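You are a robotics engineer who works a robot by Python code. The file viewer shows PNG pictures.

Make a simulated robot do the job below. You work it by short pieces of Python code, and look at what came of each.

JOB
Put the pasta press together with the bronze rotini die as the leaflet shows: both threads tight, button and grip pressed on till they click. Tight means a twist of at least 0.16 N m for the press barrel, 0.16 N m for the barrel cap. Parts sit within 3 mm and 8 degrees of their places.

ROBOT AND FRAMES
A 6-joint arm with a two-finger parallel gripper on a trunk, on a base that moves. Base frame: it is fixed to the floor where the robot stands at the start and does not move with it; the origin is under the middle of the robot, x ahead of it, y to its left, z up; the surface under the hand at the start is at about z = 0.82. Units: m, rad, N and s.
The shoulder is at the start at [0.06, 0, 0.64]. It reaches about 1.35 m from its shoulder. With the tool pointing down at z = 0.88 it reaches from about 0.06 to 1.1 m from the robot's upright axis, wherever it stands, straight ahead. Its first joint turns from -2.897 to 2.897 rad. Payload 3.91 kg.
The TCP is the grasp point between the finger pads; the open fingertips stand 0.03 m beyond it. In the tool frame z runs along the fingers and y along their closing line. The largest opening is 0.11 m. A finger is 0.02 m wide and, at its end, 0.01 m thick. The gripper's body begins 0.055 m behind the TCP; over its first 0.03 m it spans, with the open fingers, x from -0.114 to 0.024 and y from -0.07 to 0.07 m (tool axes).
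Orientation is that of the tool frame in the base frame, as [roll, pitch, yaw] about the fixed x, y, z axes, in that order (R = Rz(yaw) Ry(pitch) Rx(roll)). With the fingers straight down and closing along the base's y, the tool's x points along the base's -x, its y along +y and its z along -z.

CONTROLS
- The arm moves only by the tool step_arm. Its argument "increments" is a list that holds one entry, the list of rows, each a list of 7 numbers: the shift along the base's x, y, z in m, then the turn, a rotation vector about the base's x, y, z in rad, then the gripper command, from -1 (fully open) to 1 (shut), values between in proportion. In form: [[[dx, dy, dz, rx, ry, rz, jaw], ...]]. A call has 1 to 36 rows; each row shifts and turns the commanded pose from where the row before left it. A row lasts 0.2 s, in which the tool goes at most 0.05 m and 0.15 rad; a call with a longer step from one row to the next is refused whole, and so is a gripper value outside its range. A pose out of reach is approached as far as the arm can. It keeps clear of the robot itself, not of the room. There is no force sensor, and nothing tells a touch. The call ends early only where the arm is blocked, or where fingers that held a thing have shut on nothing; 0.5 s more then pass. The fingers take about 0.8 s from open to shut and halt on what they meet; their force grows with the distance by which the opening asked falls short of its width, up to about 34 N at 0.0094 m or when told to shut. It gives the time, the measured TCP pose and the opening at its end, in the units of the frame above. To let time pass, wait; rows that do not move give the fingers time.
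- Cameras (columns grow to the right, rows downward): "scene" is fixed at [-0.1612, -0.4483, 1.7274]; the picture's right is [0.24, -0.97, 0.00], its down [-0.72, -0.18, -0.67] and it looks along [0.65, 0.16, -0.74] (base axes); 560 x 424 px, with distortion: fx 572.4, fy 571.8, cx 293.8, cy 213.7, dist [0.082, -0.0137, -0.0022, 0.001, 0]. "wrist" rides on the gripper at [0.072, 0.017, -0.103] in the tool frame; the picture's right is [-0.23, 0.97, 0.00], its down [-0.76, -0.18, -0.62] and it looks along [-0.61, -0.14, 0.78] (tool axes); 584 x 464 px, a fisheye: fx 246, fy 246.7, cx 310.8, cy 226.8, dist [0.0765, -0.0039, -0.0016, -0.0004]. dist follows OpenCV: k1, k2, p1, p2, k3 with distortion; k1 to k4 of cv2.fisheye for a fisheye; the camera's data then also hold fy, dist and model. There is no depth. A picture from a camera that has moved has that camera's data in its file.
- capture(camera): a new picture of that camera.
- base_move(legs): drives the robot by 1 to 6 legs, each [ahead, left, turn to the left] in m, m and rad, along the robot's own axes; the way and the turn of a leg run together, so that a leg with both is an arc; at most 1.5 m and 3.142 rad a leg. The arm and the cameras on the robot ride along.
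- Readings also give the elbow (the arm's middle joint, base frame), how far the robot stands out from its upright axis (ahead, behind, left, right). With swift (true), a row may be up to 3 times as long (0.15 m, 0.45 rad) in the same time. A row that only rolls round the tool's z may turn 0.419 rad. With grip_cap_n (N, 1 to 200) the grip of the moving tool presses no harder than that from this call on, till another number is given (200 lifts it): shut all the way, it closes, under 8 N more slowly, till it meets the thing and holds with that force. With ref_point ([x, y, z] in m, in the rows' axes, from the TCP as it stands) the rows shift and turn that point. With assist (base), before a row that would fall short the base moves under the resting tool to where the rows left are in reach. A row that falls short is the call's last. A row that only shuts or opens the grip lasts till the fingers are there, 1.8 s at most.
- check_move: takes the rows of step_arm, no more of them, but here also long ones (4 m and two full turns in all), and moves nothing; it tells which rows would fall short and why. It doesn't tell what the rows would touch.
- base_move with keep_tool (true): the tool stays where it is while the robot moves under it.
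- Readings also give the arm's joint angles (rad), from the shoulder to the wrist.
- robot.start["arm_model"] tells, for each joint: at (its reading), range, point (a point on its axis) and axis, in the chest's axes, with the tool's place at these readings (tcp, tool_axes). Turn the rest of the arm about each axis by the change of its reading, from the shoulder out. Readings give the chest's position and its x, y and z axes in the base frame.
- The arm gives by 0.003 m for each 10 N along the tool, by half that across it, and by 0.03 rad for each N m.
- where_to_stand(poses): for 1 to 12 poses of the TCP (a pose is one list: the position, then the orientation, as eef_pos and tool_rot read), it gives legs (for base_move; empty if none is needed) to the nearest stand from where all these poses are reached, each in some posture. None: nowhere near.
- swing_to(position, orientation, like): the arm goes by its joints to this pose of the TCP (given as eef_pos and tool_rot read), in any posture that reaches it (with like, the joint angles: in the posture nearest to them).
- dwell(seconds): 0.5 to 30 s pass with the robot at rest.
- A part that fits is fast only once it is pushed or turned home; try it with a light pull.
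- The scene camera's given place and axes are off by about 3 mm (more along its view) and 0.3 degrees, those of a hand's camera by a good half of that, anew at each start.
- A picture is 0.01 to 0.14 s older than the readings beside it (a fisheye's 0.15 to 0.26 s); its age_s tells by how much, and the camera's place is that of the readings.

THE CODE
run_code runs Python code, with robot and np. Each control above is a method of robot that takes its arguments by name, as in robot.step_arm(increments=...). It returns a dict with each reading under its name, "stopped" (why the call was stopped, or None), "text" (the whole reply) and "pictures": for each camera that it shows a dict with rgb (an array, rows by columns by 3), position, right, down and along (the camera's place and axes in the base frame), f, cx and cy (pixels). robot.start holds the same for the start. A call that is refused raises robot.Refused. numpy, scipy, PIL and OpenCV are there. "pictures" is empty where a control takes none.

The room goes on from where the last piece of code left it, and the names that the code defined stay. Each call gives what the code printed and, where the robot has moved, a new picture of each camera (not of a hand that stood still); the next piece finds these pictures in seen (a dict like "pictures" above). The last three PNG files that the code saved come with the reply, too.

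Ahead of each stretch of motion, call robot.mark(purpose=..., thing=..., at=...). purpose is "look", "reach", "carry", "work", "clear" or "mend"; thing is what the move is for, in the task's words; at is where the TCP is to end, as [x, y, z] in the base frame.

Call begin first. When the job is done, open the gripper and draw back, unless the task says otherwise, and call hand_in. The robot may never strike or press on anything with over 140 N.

Request:
begin()

```text
The code runs in /workdir/runs/start0.
time: 0.0
eef_pos: [0.5807, 0.0285, 1.0558]
tool_rot: [3.14, 0.0, -3.14]
opening: 0.1103
joint angles: [-0.056, -0.127, 0.0, 1.731, 0.0, 1.536, 0.054]
elbow: [0.0295, -0.0006, 1.2356]
robot x, y, heading: [-0.0013, -0.0011, 0.001]
stands out: [0.703, 0.305, 0.305, 0.305]
chest position: [0.0608, -0.0003, 0.6395]
chest axes: [[1.0, 0.0, -0.0024], [0.0, 1.0, -0.0001], [0.0024, 0.0001, 1.0]]
at 0 s; pictures: scene, wrist
```

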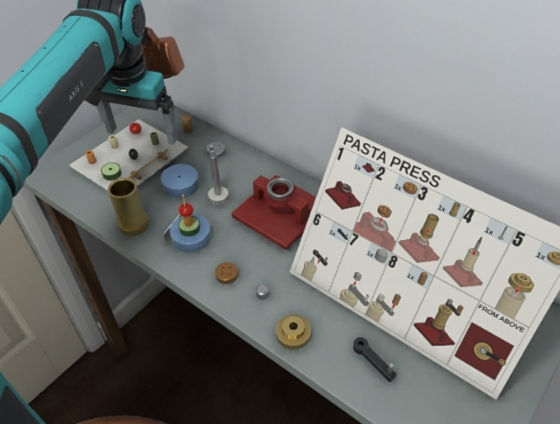

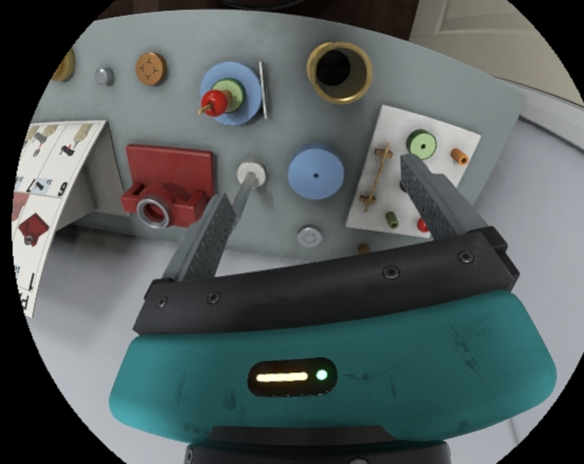

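```python
import cv2, os
from PIL import Image
print(robot.start.keys())
P=robot.start['pictures']
for k,v in P.items():
    print(k,{a:b for a,b in v.items() if a!='rgb'})
print(robot.start['arm_model'])
def save(im,name,box=None,s=3):
    a=im
    if box: a=a[box[1]:box[3],box[0]:box[2]]
    a=cv2.resize(a,None,fx=s,fy=s,interpolation=cv2.INTER_CUBIC)
    Image.fromarray(a).save(name)
save(P['scene']['rgb'],'a.png',(280,110,560,410),4)
save(P['scene']['rgb'],'b.png',(60,100,330,360),4)
save(P['wrist']['rgb'],'c.png',(0,0,584,300),2.5)
print(os.getcwd())
```

```text
dict_keys(['stopped', 'text', 'time', 'eef_pos', 'tool_rot', 'opening', 'joint angles', 'elbow', 'robot x, y, heading', 'stands out', 'chest position', 'chest axes', 'pictures', 'arm_model'])
scene {'position': array([-0.1612, -0.4483,  1.7274]), 'right': array([ 0.2426, -0.9701,  0.    ]), 'down': array([-0.7208, -0.1802, -0.6693]), 'along': array([ 0.6493,  0.1624, -0.743 ]), 'f': 572.4, 'cx': 293.8, 'cy': 213.7, 'fy': 571.8, 'dist': array([ 0.082 , -0.0137, -0.0022,  0.001 ,  0.    ]), 'model': 'radial', 'age_s': 0.109}
wrist {'position': array([0.5086, 0.0452, 1.1588]), 'right': array([0.2279, 0.9737, 0.0018]), 'down': array([ 0.7612, -0.1793,  0.6232]), 'along': array([ 0.6072, -0.1406, -0.7821]), 'f': 246.0, 'cx': 310.8, 'cy': 226.8, 'fy': 246.7, 'dist': array([ 0.0765, -0.0039, -0.0016, -0.0004]), 'model': 'fisheye', 'age_s': 0.236}
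{'at': [-0.05498, -0.12828, 0.0, 1.73206, 0.00017, 1.53519, 0.05498], 'range': [[-2.86234, 2.86234], [-1.46608, 2.05949], [0.0, 0.0], [0.03491, 2.56563], [-2.86234, 2.86234], [-2.00713, 2.00713], [-3.00197, 3.00197]], 'point': [[-0.0012, 0.0, -0.1493], [-0.0015, -0.0001, 0.0007], [-0.0247, -0.0013, 0.177], [-0.0329, -0.0017, 0.5944], [0.1433, 0.008, 0.6353], [0.5146, 0.0284, 0.6239], [0.515, 0.0284, 0.5539]], 'axis': [[0.0024, 0.0001, -1.0], [-0.055, 0.9985, -0.0001], [0.0, 0.0, 0.0], [-0.055, 0.9985, -0.0001], [0.998, 0.055, -0.0306], [-0.055, 0.9985, 0.0], [0.005, 0.0003, -1.0]], 'slides': [False, False, False, False, False, False, False], 'tcp': [0.5157, 0.0285, 0.4189], 'tool_axes': [[-1.0, -0.0001, -0.005], [-0.0001, 1.0, 0.0003], [0.005, 0.0003, -1.0]]}
/workdir/runs/start0
at 0 s; pictures: a.png, b.png, c.png
```

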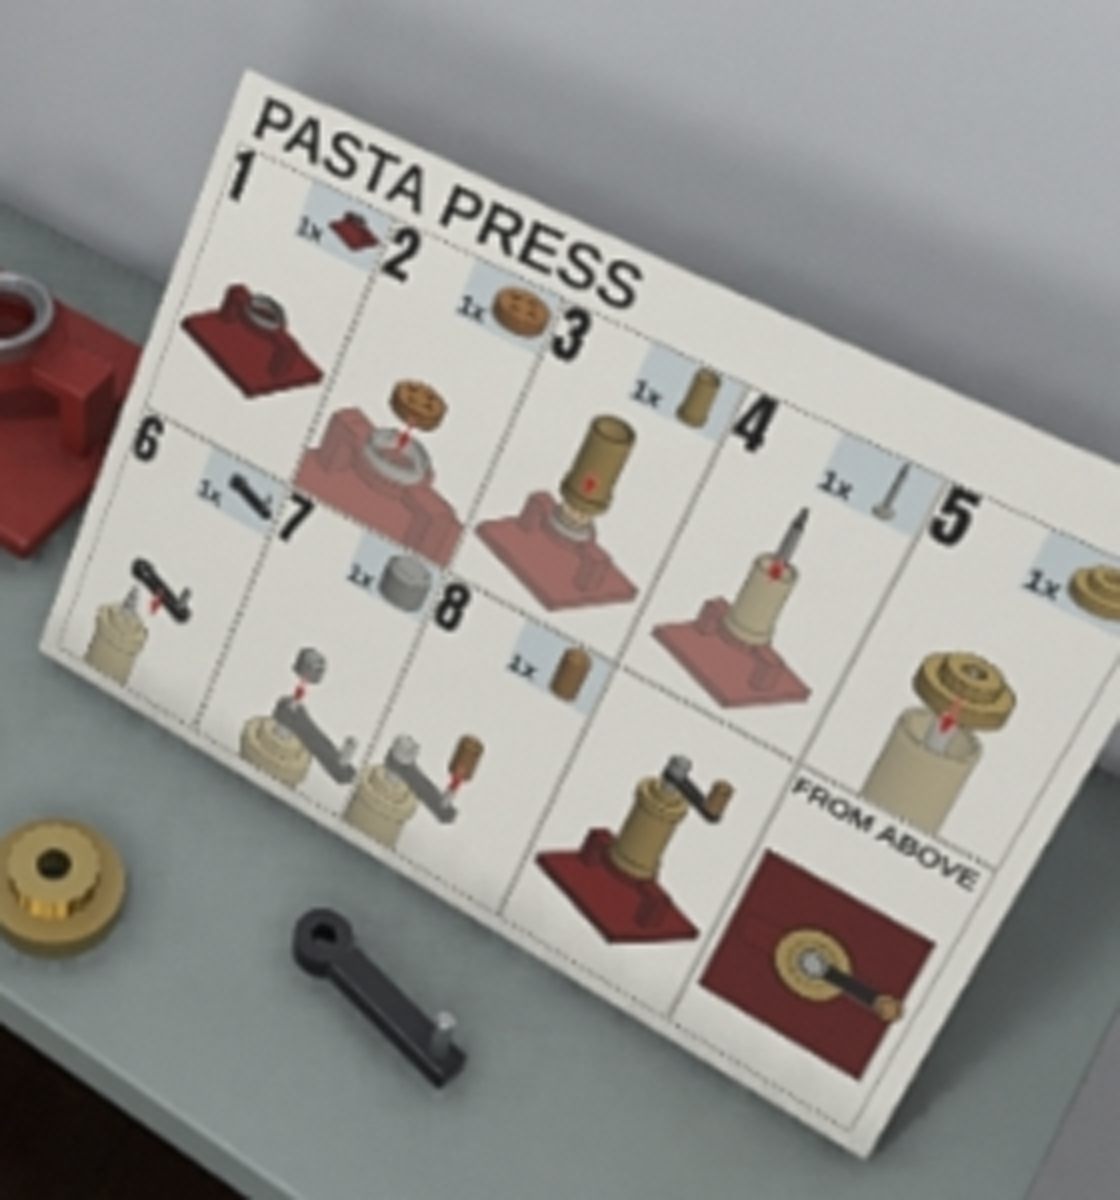

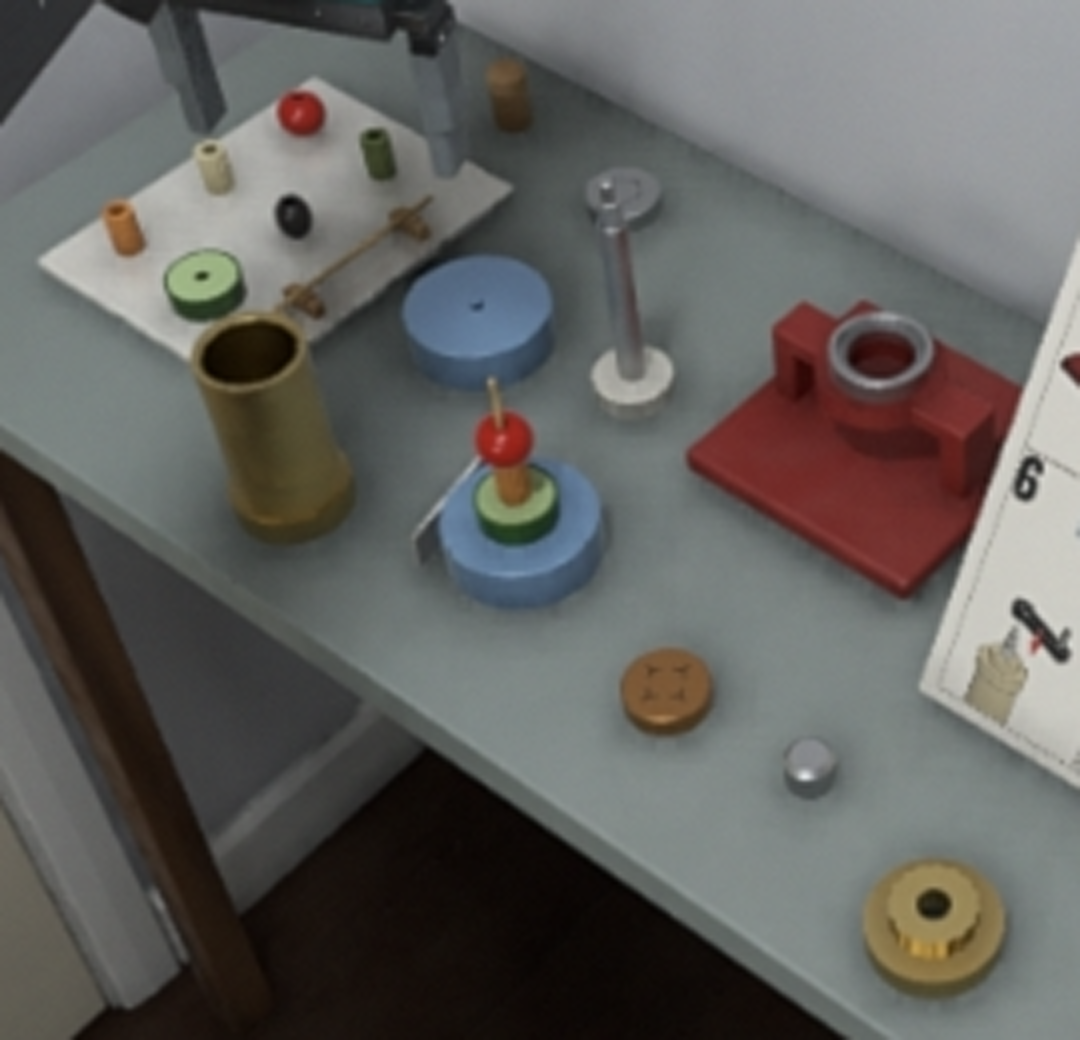

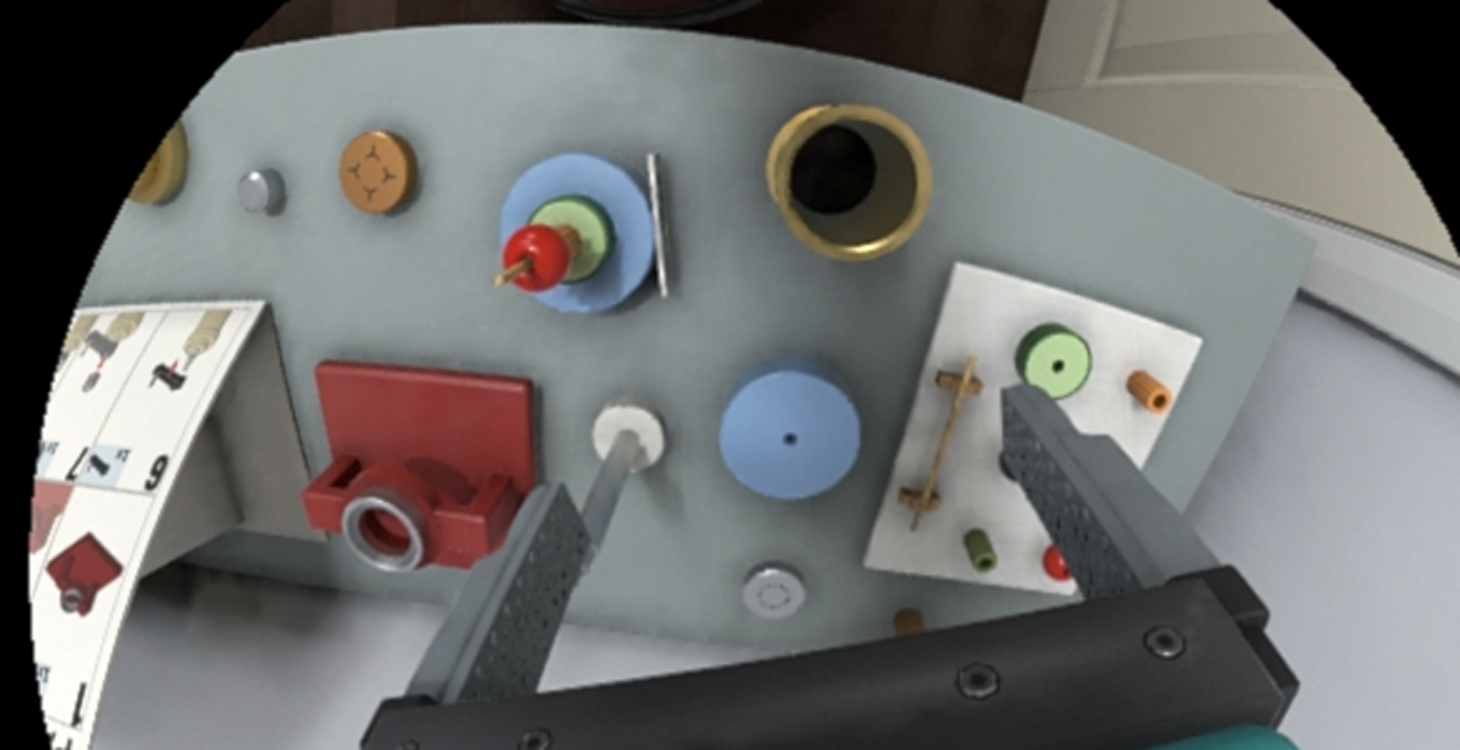

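```python
from scipy.spatial.transform import Rotation as Rot
from scipy.optimize import least_squares
def Kmat(c): return np.array([[c['f'],0,c['cx']],[0,c['fy'],c['cy']],[0,0,1.]])
def Rc(c): 
    M=np.array([c['right'],c['down'],c['along']]).T
    u,s,vt=np.linalg.svd(M); return u@vt
def ray(c,uv):
    p=np.array(uv,float).reshape(-1,1,2)
    if c['model']=='fisheye':
        q=(p.reshape(-1,2)-[c['cx'],c['cy']])/[c['f'],c['fy']]
        td=np.linalg.norm(q,axis=1); k=c['dist']; t=td.copy()
        for i in range(30):
            f=t*(1+k[0]*t**2+k[1]*t**4+k[2]*t**6+k[3]*t**8)-td
            t-=f/(1+3*k[0]*t**2+5*k[1]*t**4+7*k[2]*t**6+9*k[3]*t**8)
        d=np.c_[q/np.maximum(td,1e-9)[:,None]*np.sin(t)[:,None],np.cos(t)]
    else:
        q=cv2.undistortPoints(p,Kmat(c),np.array(c['dist'])).reshape(-1,2)
        d=np.c_[q,np.ones(len(q))]
    d=d@Rc(c).T; d/=np.linalg.norm(d,axis=1)[:,None]
    return d[0] if np.ndim(uv)==1 else d
def proj(c,X):
    Y=(np.array(X,float).reshape(-1,3)-c['position'])@Rc(c)
    if c['model']=='fisheye':
        r=np.linalg.norm(Y[:,:2],axis=1); t=np.arctan2(r,Y[:,2]);k=c['dist']
        td=t*(1+k[0]*t**2+k[1]*t**4+k[2]*t**6+k[3]*t**8)
        p=Y[:,:2]/np.maximum(r,1e-12)[:,None]*td[:,None]*[c['f'],c['fy']]+[c['cx'],c['cy']]
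    else:
        p=cv2.projectPoints(Y,np.zeros(3),np.zeros(3),Kmat(c),np.array(c['dist']))[0].reshape(-1,2)
    return p[0] if np.ndim(X)==1 else p
def onz(c,uv,z):
    d=ray(c,uv); o=np.array(c['position'])
    if d.ndim==1: return o+d*(z-o[2])/d[2]
    return o+d*((z-o[2])/d[:,2])[:,None]
def tri(*obs):
    A=np.zeros((3,3));b=np.zeros(3)
    for c,uv in obs:
        d=ray(c,uv);M=np.eye(3)-np.outer(d,d);A+=M;b+=M@c['position']
    X=np.linalg.solve(A,b)
    return X,[np.round(proj(c,X)-uv,1) for c,uv in obs]
np.set_printoptions(precision=4,suppress=True)
S0=P['scene'];W0=P['wrist']
def sb(x,y): return (60+(x+.5)/4-.5,100+(y+.5)/4-.5)
def wc(x,y): return ((x+.5)/2.5-.5,(y+.5)/2.5-.5)
for n,a,b in [('die top',sb(666,680),wc(372,172)),('button',sb(809,756),wc(254,190)),('barrel top',sb(250,352),wc(853,182)),('ring',sb(881,349),wc(382,533)),('blue',sb(477,305),wc(790,439)),('steel die',sb(623,192),wc(773,594)),('cuc',sb(202,275),wc(1057,366)),('piston disc',sb(632,372),wc(628,438)),('stand corner',sb(690,457),wc(530,381)),('stand c2',sb(905,585),wc(317,365)),('board',sb(40,262),wc(1201,340)),('board2',sb(513,187),wc(866,567)),('leaf',sb(921,688),wc(268,302))]:
    print(n,tri((S0,a),(W0,b)))
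src=np.float32([[280+246/4,110+68/4],[280+1120/4,110+455/4],[280+866/4,110+1158/4],[280+40/4,110+650/4]])
def ortho(c,x0,x1,y0,y1,z,res=0.0005):
    xs=np.arange(x1,x0,-res);ys=np.arange(y1,y0,-res)
    X,Y=np.meshgrid(xs,ys,indexing='ij')
    p=proj(c,np.c_[X.ravel(),Y.ravel(),np.full(X.size,z)]).reshape(*X.shape,2).astype(np.float32)
    return cv2.remap(c['rgb'],p[...,0],p[...,1],cv2.INTER_CUBIC)
Image.fromarray(ortho(S0,0.3,0.9,-0.8,0.3,0.82,0.0008)).save('a.png')
Image.fromarray(ortho(W0,0.3,0.9,-0.8,0.3,0.82,0.0008)).save('b.png')
```

```text
die top (array([ 0.4517, -0.1614,  0.8296]), [array([ 0.9, -0.6]), array([ 0.6, -1.4])])
button (array([ 0.4248, -0.2411,  0.831 ]), [array([ 0.7, -0.6]), array([ 0.4, -1.2])])
barrel top (array([0.5282, 0.0695, 0.9223]), [array([ 0.8, -0.2]), array([ 1.2, -1.3])])
ring (array([ 0.6336, -0.2209,  0.8945]), [array([ 0.3, -0.7]), array([ 0.1, -1.1])])
blue (array([0.6628, 0.0177, 0.8419]), [array([ 0.8, -0.8]), array([ 0.6, -1.6])])
steel die (array([ 0.7847, -0.0222,  0.8289]), [array([ 0.3, -0.7]), array([ 0., -1.])])
cuc (array([0.6529, 0.1779, 0.834 ]), [array([ 0.9, -0.1]), array([ 1.1, -0.8])])
piston disc (array([ 0.6445, -0.077 ,  0.8309]), [array([ 0.6, -0.8]), array([ 0.4, -1.4])])
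stand corner (array([ 0.5966, -0.1246,  0.8246]), [array([ 0.3, -0.4]), array([ 0.2, -0.7])])
stand c2 (array([ 0.5375, -0.2583,  0.8291]), [array([ 0.6, -0.7]), array([ 0.3, -1.2])])
board (array([0.6599, 0.2889, 0.8109]), [array([0.2, 0.1]), array([ 0.2, -0. ])])
board2 (array([0.7815, 0.0459, 0.8211]), [array([ 0.4, -0.9]), array([ 0.2, -1.3])])
leaf (array([ 0.4862, -0.2804,  0.8183]), [array([ 1. , -1.1]), array([ 0.4, -1.7])])
at 0 s; pictures: a.png, b.png
```

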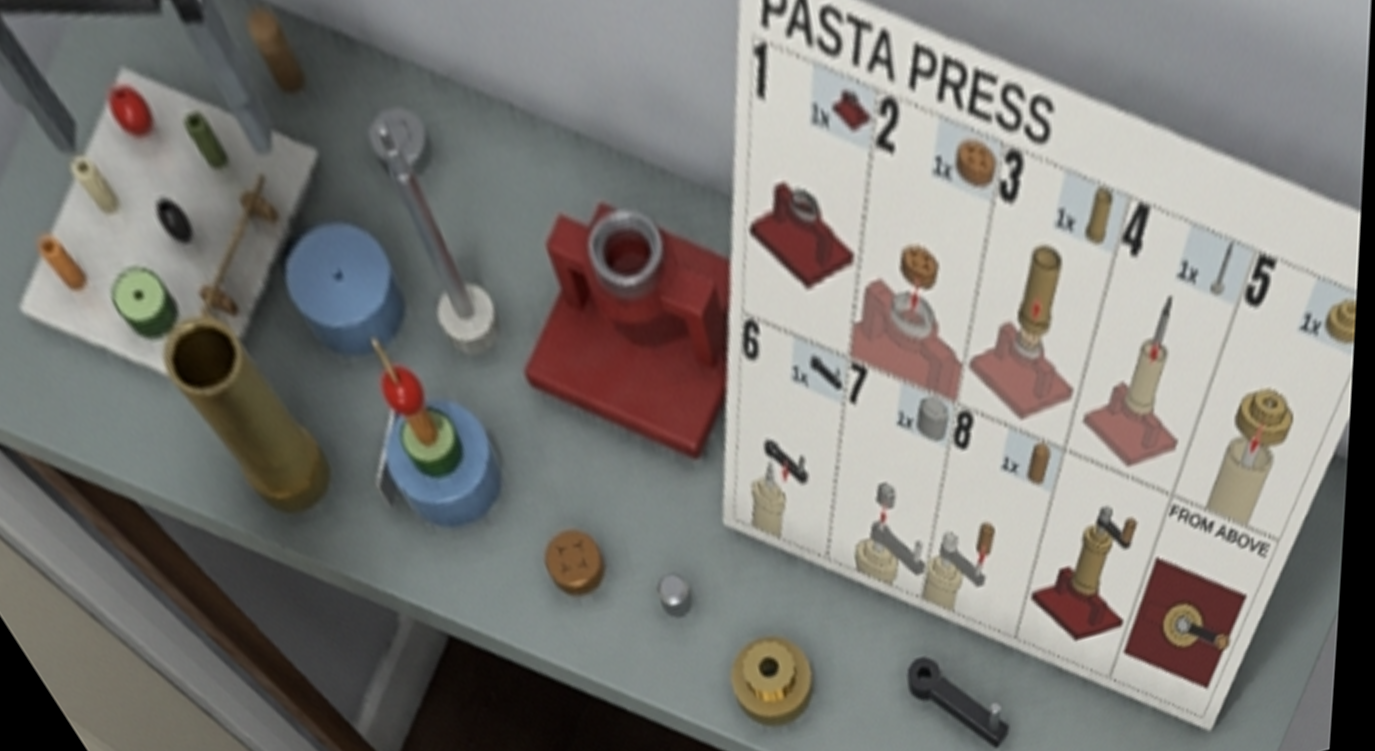

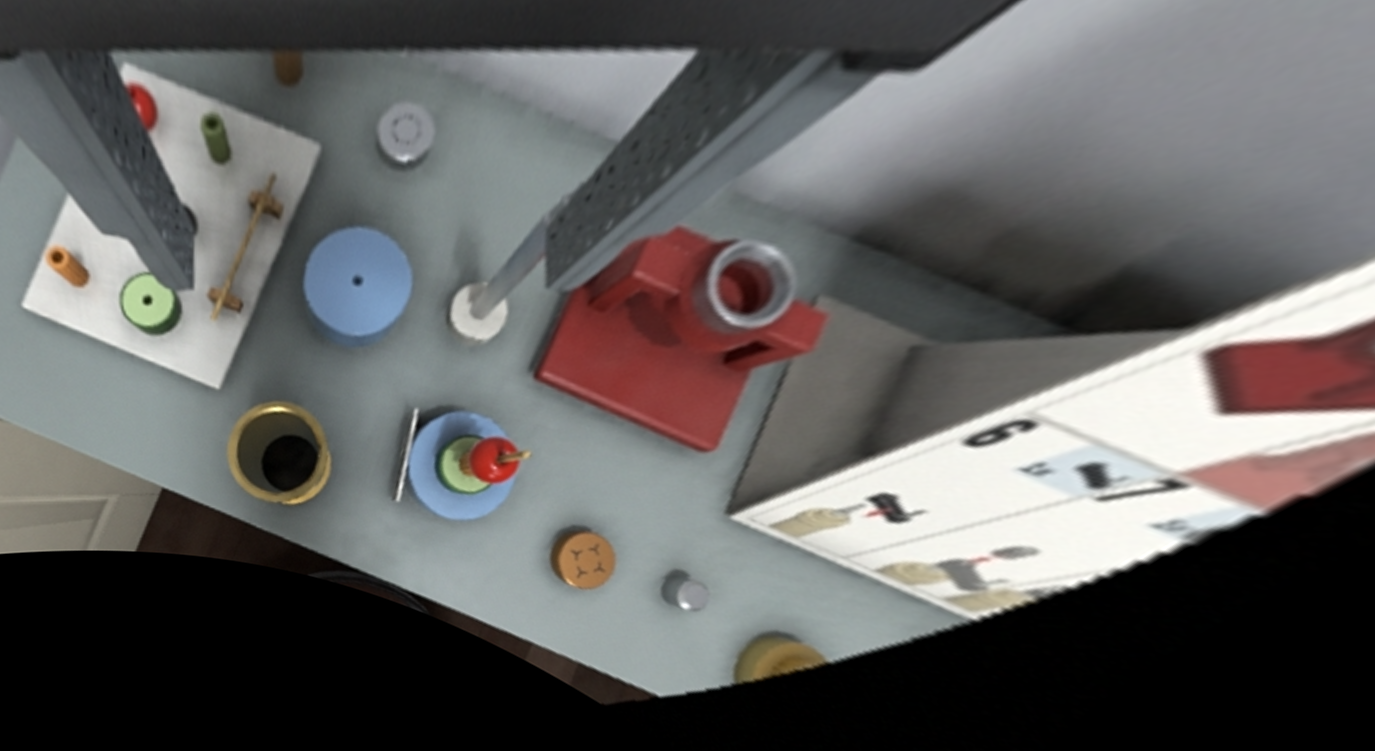

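```python
def cap(cam,n=6):
    cs=[robot.capture(camera=cam)['pictures'][cam] for i in range(n)]
    c=dict(cs[-1]); c['rgbf']=np.mean([x['rgb'].astype(np.float32) for x in cs],0); c['rgb']=np.clip(c['rgbf']+.5,0,255).astype(np.uint8)
    c['sd']=np.std([x['rgb'].astype(np.float32) for x in cs],0).mean()
    return c
r=robot.capture(camera='scene'); print(r['text'], r.keys())
S0=cap('scene');W0=cap('wrist');print(S0['sd'],W0['sd'])
def sharp(a,s=1.2,k=1.0):
    a=a.astype(np.float32); return np.clip(a+k*(a-cv2.GaussianBlur(a,(0,0),s)),0,255).astype(np.uint8)
BL=onz(S0,(289.7,272.2),0.817);BR=onz(S0,(496.2,399.2),0.817);print(BL,BR,np.degrees(np.arctan2(*(BL-BR)[1::-1])))
u=(BL-BR)/np.linalg.norm(BL-BR)
d=ray(S0,(341.2,126.7));o=S0['position'];TL=o+d*((BL-o)@u)/(d@u);print('TL',TL,np.linalg.norm(TL-BL),np.linalg.norm(BL-BR))
a,b=np.meshgrid(np.linspace(0,1,1500),np.linspace(0,1,int(1500*np.linalg.norm(TL-BL)/np.linalg.norm(BL-BR))))
X=TL+a[...,None]*(BR-BL)+b[...,None]*(BL-TL)
p=proj(S0,X.reshape(-1,3)).reshape(*a.shape,2).astype(np.float32)
Image.fromarray(cv2.remap(sharp(S0['rgb']),p[...,0],p[...,1],cv2.INTER_LANCZOS4)).save('a.png')
save(S0['rgb'],'b.png',(60,0,240,150),6)
save(sharp(S0['rgb']),'c.png',(260,290,410,400),8)
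```

```text
taken dict_keys(['stopped', 'text', 'taken', 'pictures'])
0.6634493 5.6138115
[ 0.4826 -0.279   0.817 ] [ 0.3177 -0.6693  0.817 ] 67.09525893854845
TL [ 0.6222 -0.338   1.0819] 0.3051901010313603 0.4237695854160838
at 0 s; pictures: a.png, b.png, c.png
```

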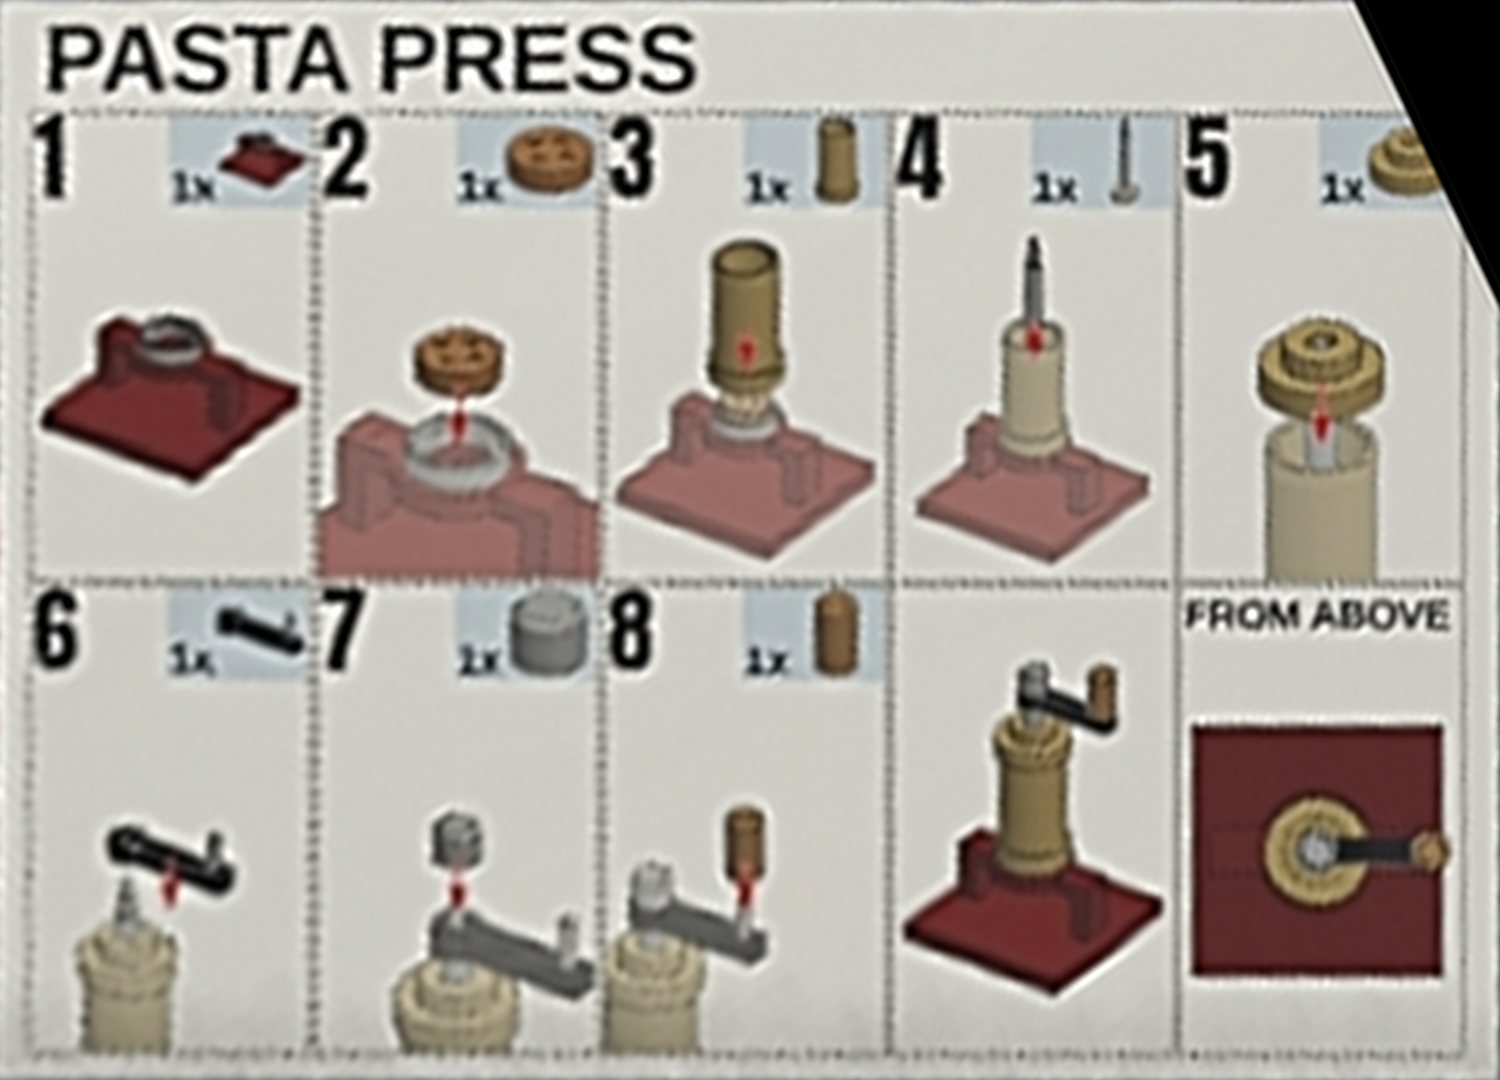

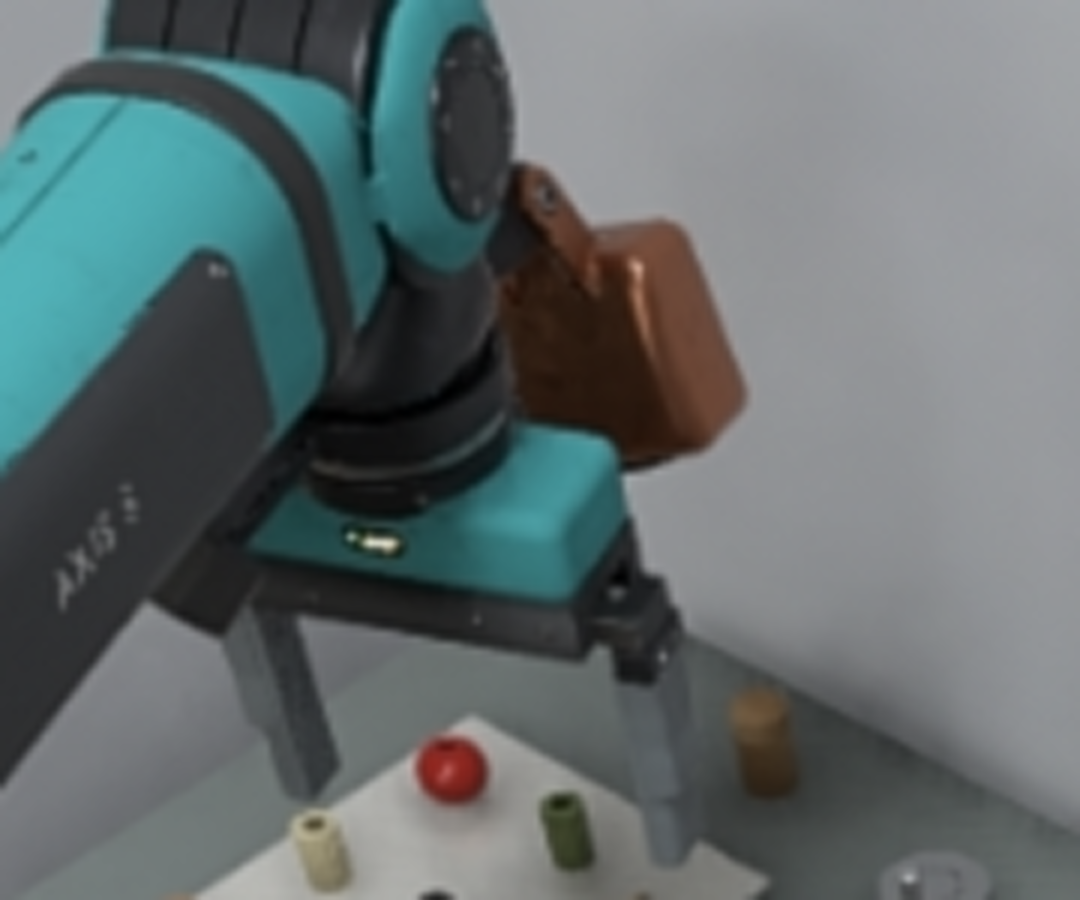

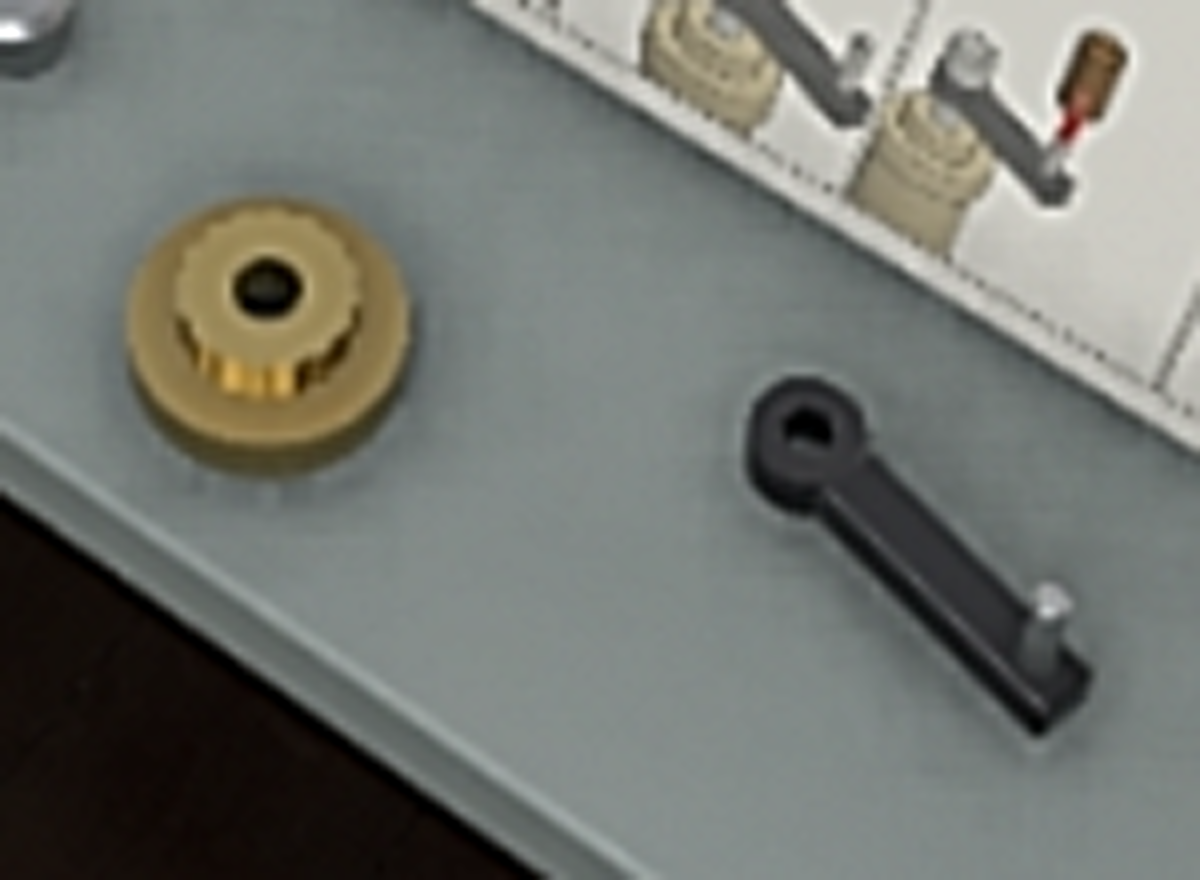

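```python
th=np.radians(-22.9);ed=np.array([np.cos(th),np.sin(th),0]);el=np.array([-np.sin(th),np.cos(th),0])
def dl(X): return np.array([X@ed,X@el,X[2]])
def zoom(c,name,box,s=8,pts=None,curves=None,gamma=1.0,grid=10,sh=0.5):
    a=c['rgb'] if isinstance(c,dict) else c
    a=sharp(a,1.0,sh)
    if gamma!=1: a=(255*(a/255.)**gamma).astype(np.uint8)
    x0,y0,x1,y1=[int(round(v)) for v in box]
    M=np.float32([[s,0,-x0*s],[0,s,-y0*s]])
    a=cv2.warpAffine(a,M,(int((x1-x0)*s),int((y1-y0)*s)),flags=cv2.INTER_CUBIC)
    if grid:
        for x in range(-(-x0//grid)*grid,x1,grid):
            cv2.line(a,(int((x-x0)*s),0),(int((x-x0)*s),8),(255,255,0),1);cv2.putText(a,str(x),(int((x-x0)*s)-12,20),0,0.4,(255,255,0),1)
        for y in range(-(-y0//grid)*grid,y1,grid):
            cv2.line(a,(0,int((y-y0)*s)),(8,int((y-y0)*s)),(255,255,0),1);cv2.putText(a,str(y),(10,int((y-y0)*s)+4),0,0.4,(255,255,0),1)
    cols=[(0,255,0),(0,255,255),(255,0,255),(255,255,0),(255,128,0),(80,120,255)]
    if curves is not None:
        for i,X in enumerate(curves):
            p=(proj(c,np.atleast_2d(X))-[x0,y0])*s
            for q in p: cv2.circle(a,(int(q[0]*16),int(q[1]*16)),16 if len(p)>4 else 40,cols[i%6],-1,cv2.LINE_AA,4)
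    if pts is not None:
        for q in (np.array(pts).reshape(-1,2)-[x0,y0])*s: cv2.circle(a,(int(q[0]*16),int(q[1]*16)),20,(255,0,0),-1,cv2.LINE_AA,4)
    if name: Image.fromarray(a).save(name)
    return a
def circ(C,r,n=60):
    t=np.linspace(0,2*np.pi,n,endpoint=False); return np.array(C)+np.c_[r*np.cos(t),r*np.sin(t),0*t]
for p in [(175,105.5),(207,123),(240,141),(300,173),(320,183)]:
    print('back',dl(onz(S0,p,0.817)))
for p in [(25,183),(60,205),(260,344),(360,414)]:
    print('front',dl(onz(S0,p,0.817)))
for p in [(225,250),(300,258),(340,260),(165,242),(526,95),(478,203)]:
    print('wrist',dl(onz(W0,p,0.817)))
print('grip',onz(S0,(188,129.5),0.817),dl(onz(S0,(188,129.5),0.817)))
zoom(S0,'a.png',(0,60,340,260),4,gamma=0.8,grid=20)
zoom(S0,'b.png',(170,100,320,240),8)
zoom(W0,'c.png',(100,120,400,280),5,grid=20)
```

```text
back [0.7966 0.4843 0.817 ]
back [0.7943 0.372  0.817 ]
back [0.7921 0.2627 0.817 ]
back [0.7901 0.0812 0.817 ]
back [0.7911 0.026  0.817 ]
front [0.3966 0.5468 0.817 ]
front [0.3998 0.4326 0.817 ]
front [ 0.3968 -0.1219  0.817 ]
front [ 0.3969 -0.3304  0.817 ]
wrist [0.806  0.1277 0.817 ]
wrist [0.8007 0.2784 0.817 ]
wrist [0.7933 0.3584 0.817 ]
wrist [ 0.8093 -0.0042  0.817 ]
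wrist [0.4046 0.5729 0.817 ]
wrist [0.6111 0.5844 0.817 ]
grip [0.8413 0.0701 0.817 ] [0.7477 0.392  0.817 ]
at 0 s; pictures: a.png, b.png, c.png
```

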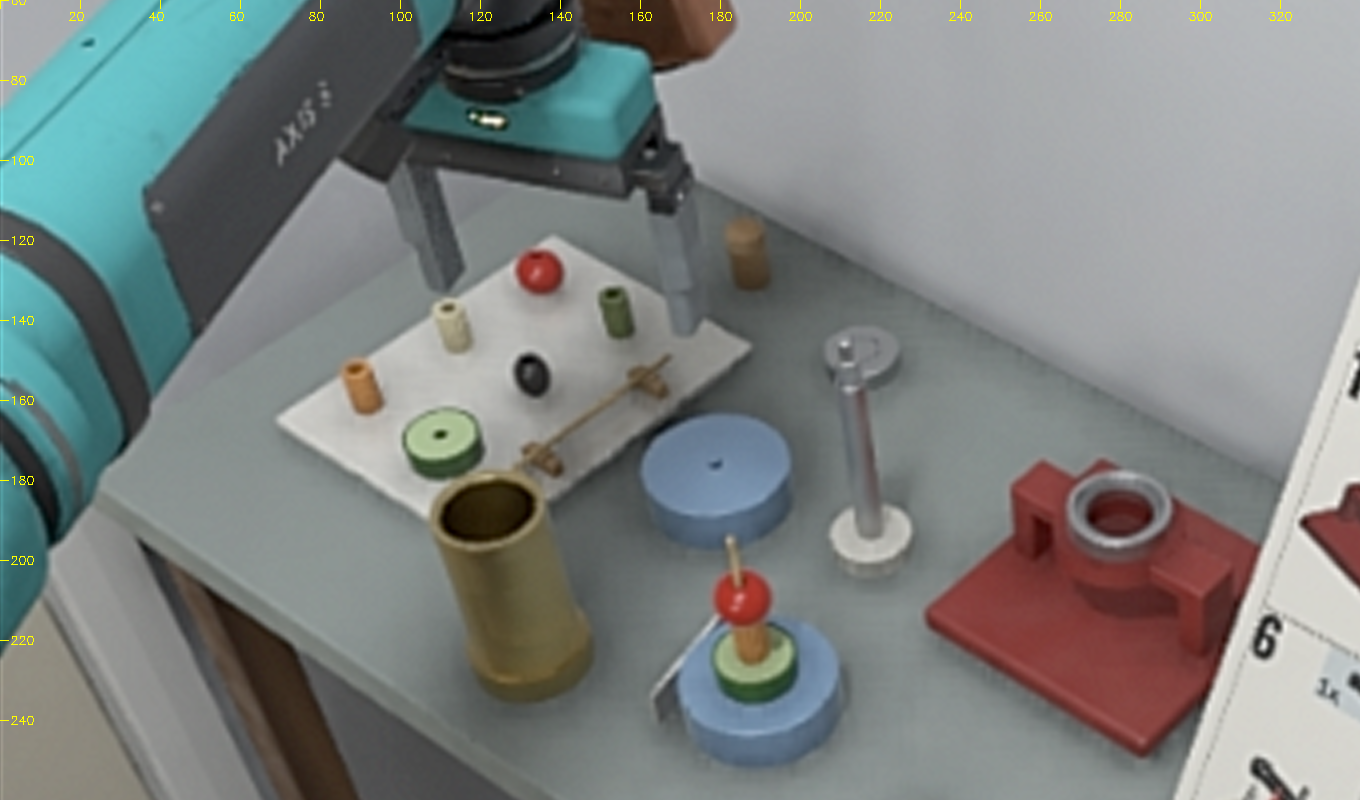

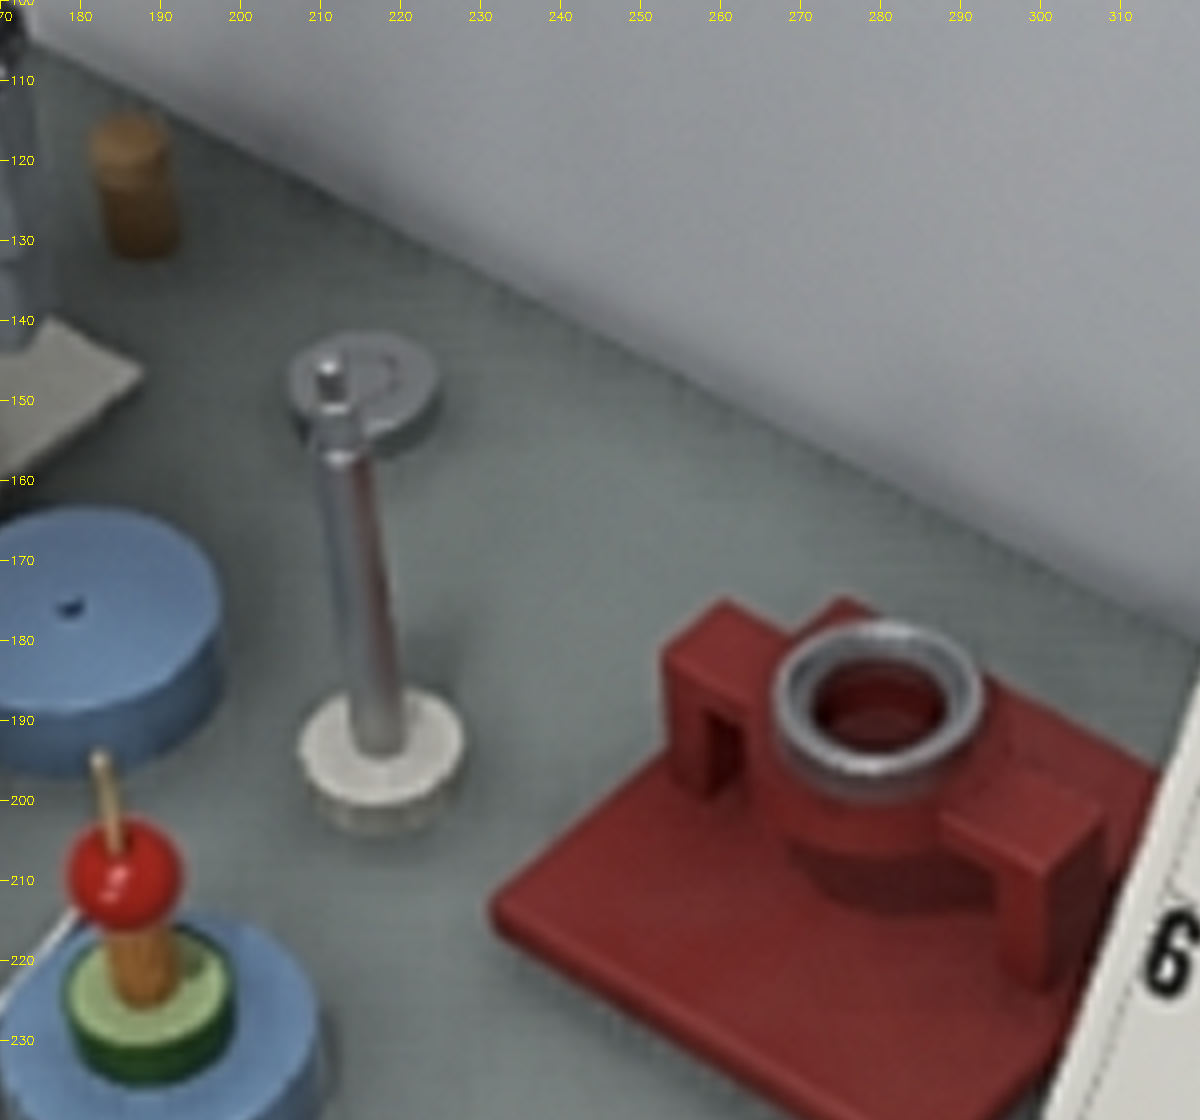

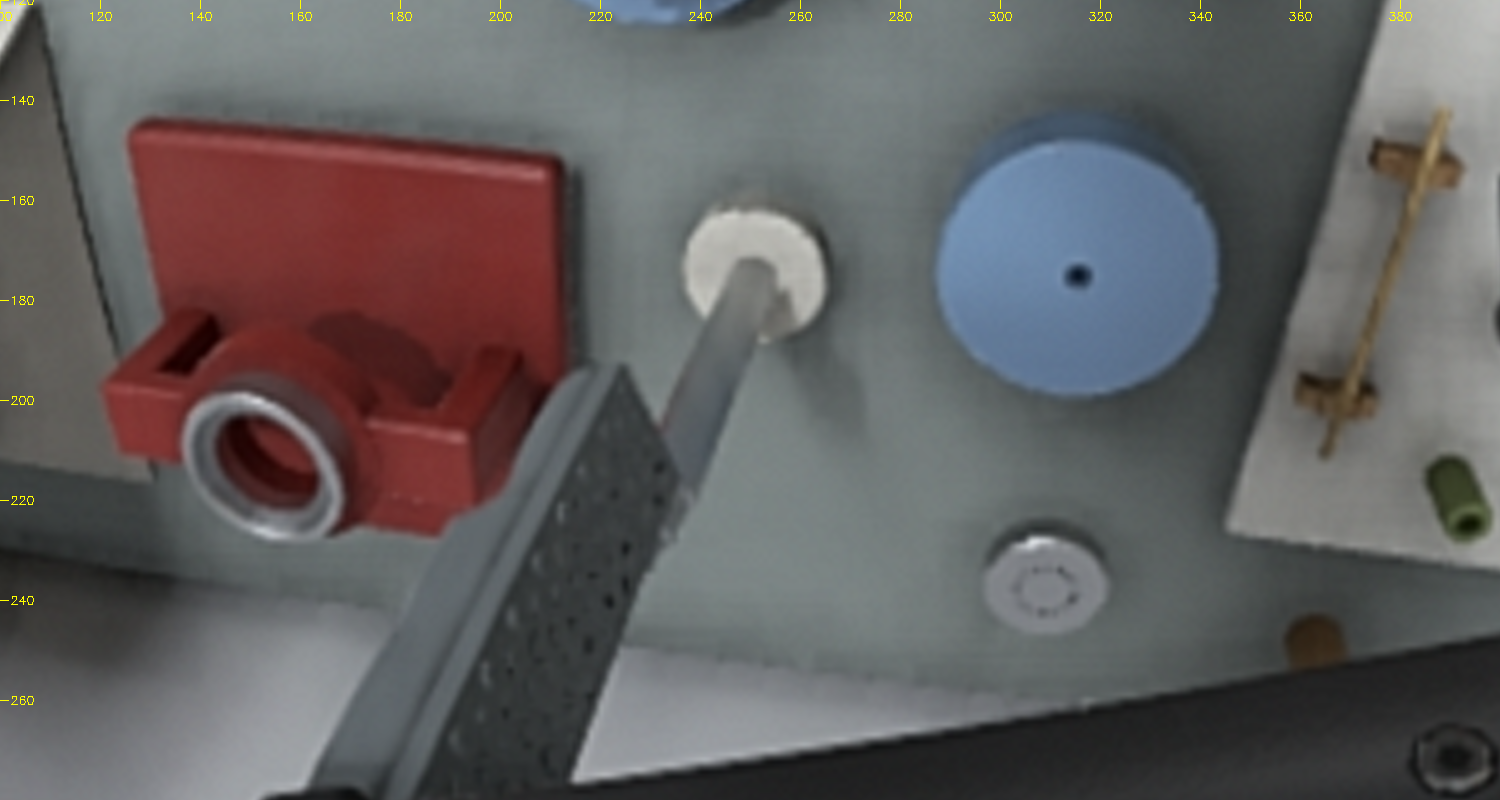

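```python
g=S0['rgbf'].mean(2)
a=np.clip((g-110)*4,0,255).astype(np.uint8)
zoom(np.dstack([a]*3),'a.png',(0,0,560,424),2.5,grid=40,sh=0)
zoom(S0,'b.png',(0,0,560,424),2.5,grid=40,gamma=0.5)
zoom(W0,'c.png',(0,0,584,464),2.5,grid=40,gamma=0.7)
for p in [(115,325),(165,289),(95,347)]:
    print(dl(onz(S0,p,0)))
```

```text
[0.4896 0.6402 0.    ]
[0.6961 0.6112 0.    ]
[0.3946 0.6285 0.    ]
at 0 s; pictures: a.png, b.png, c.png
```

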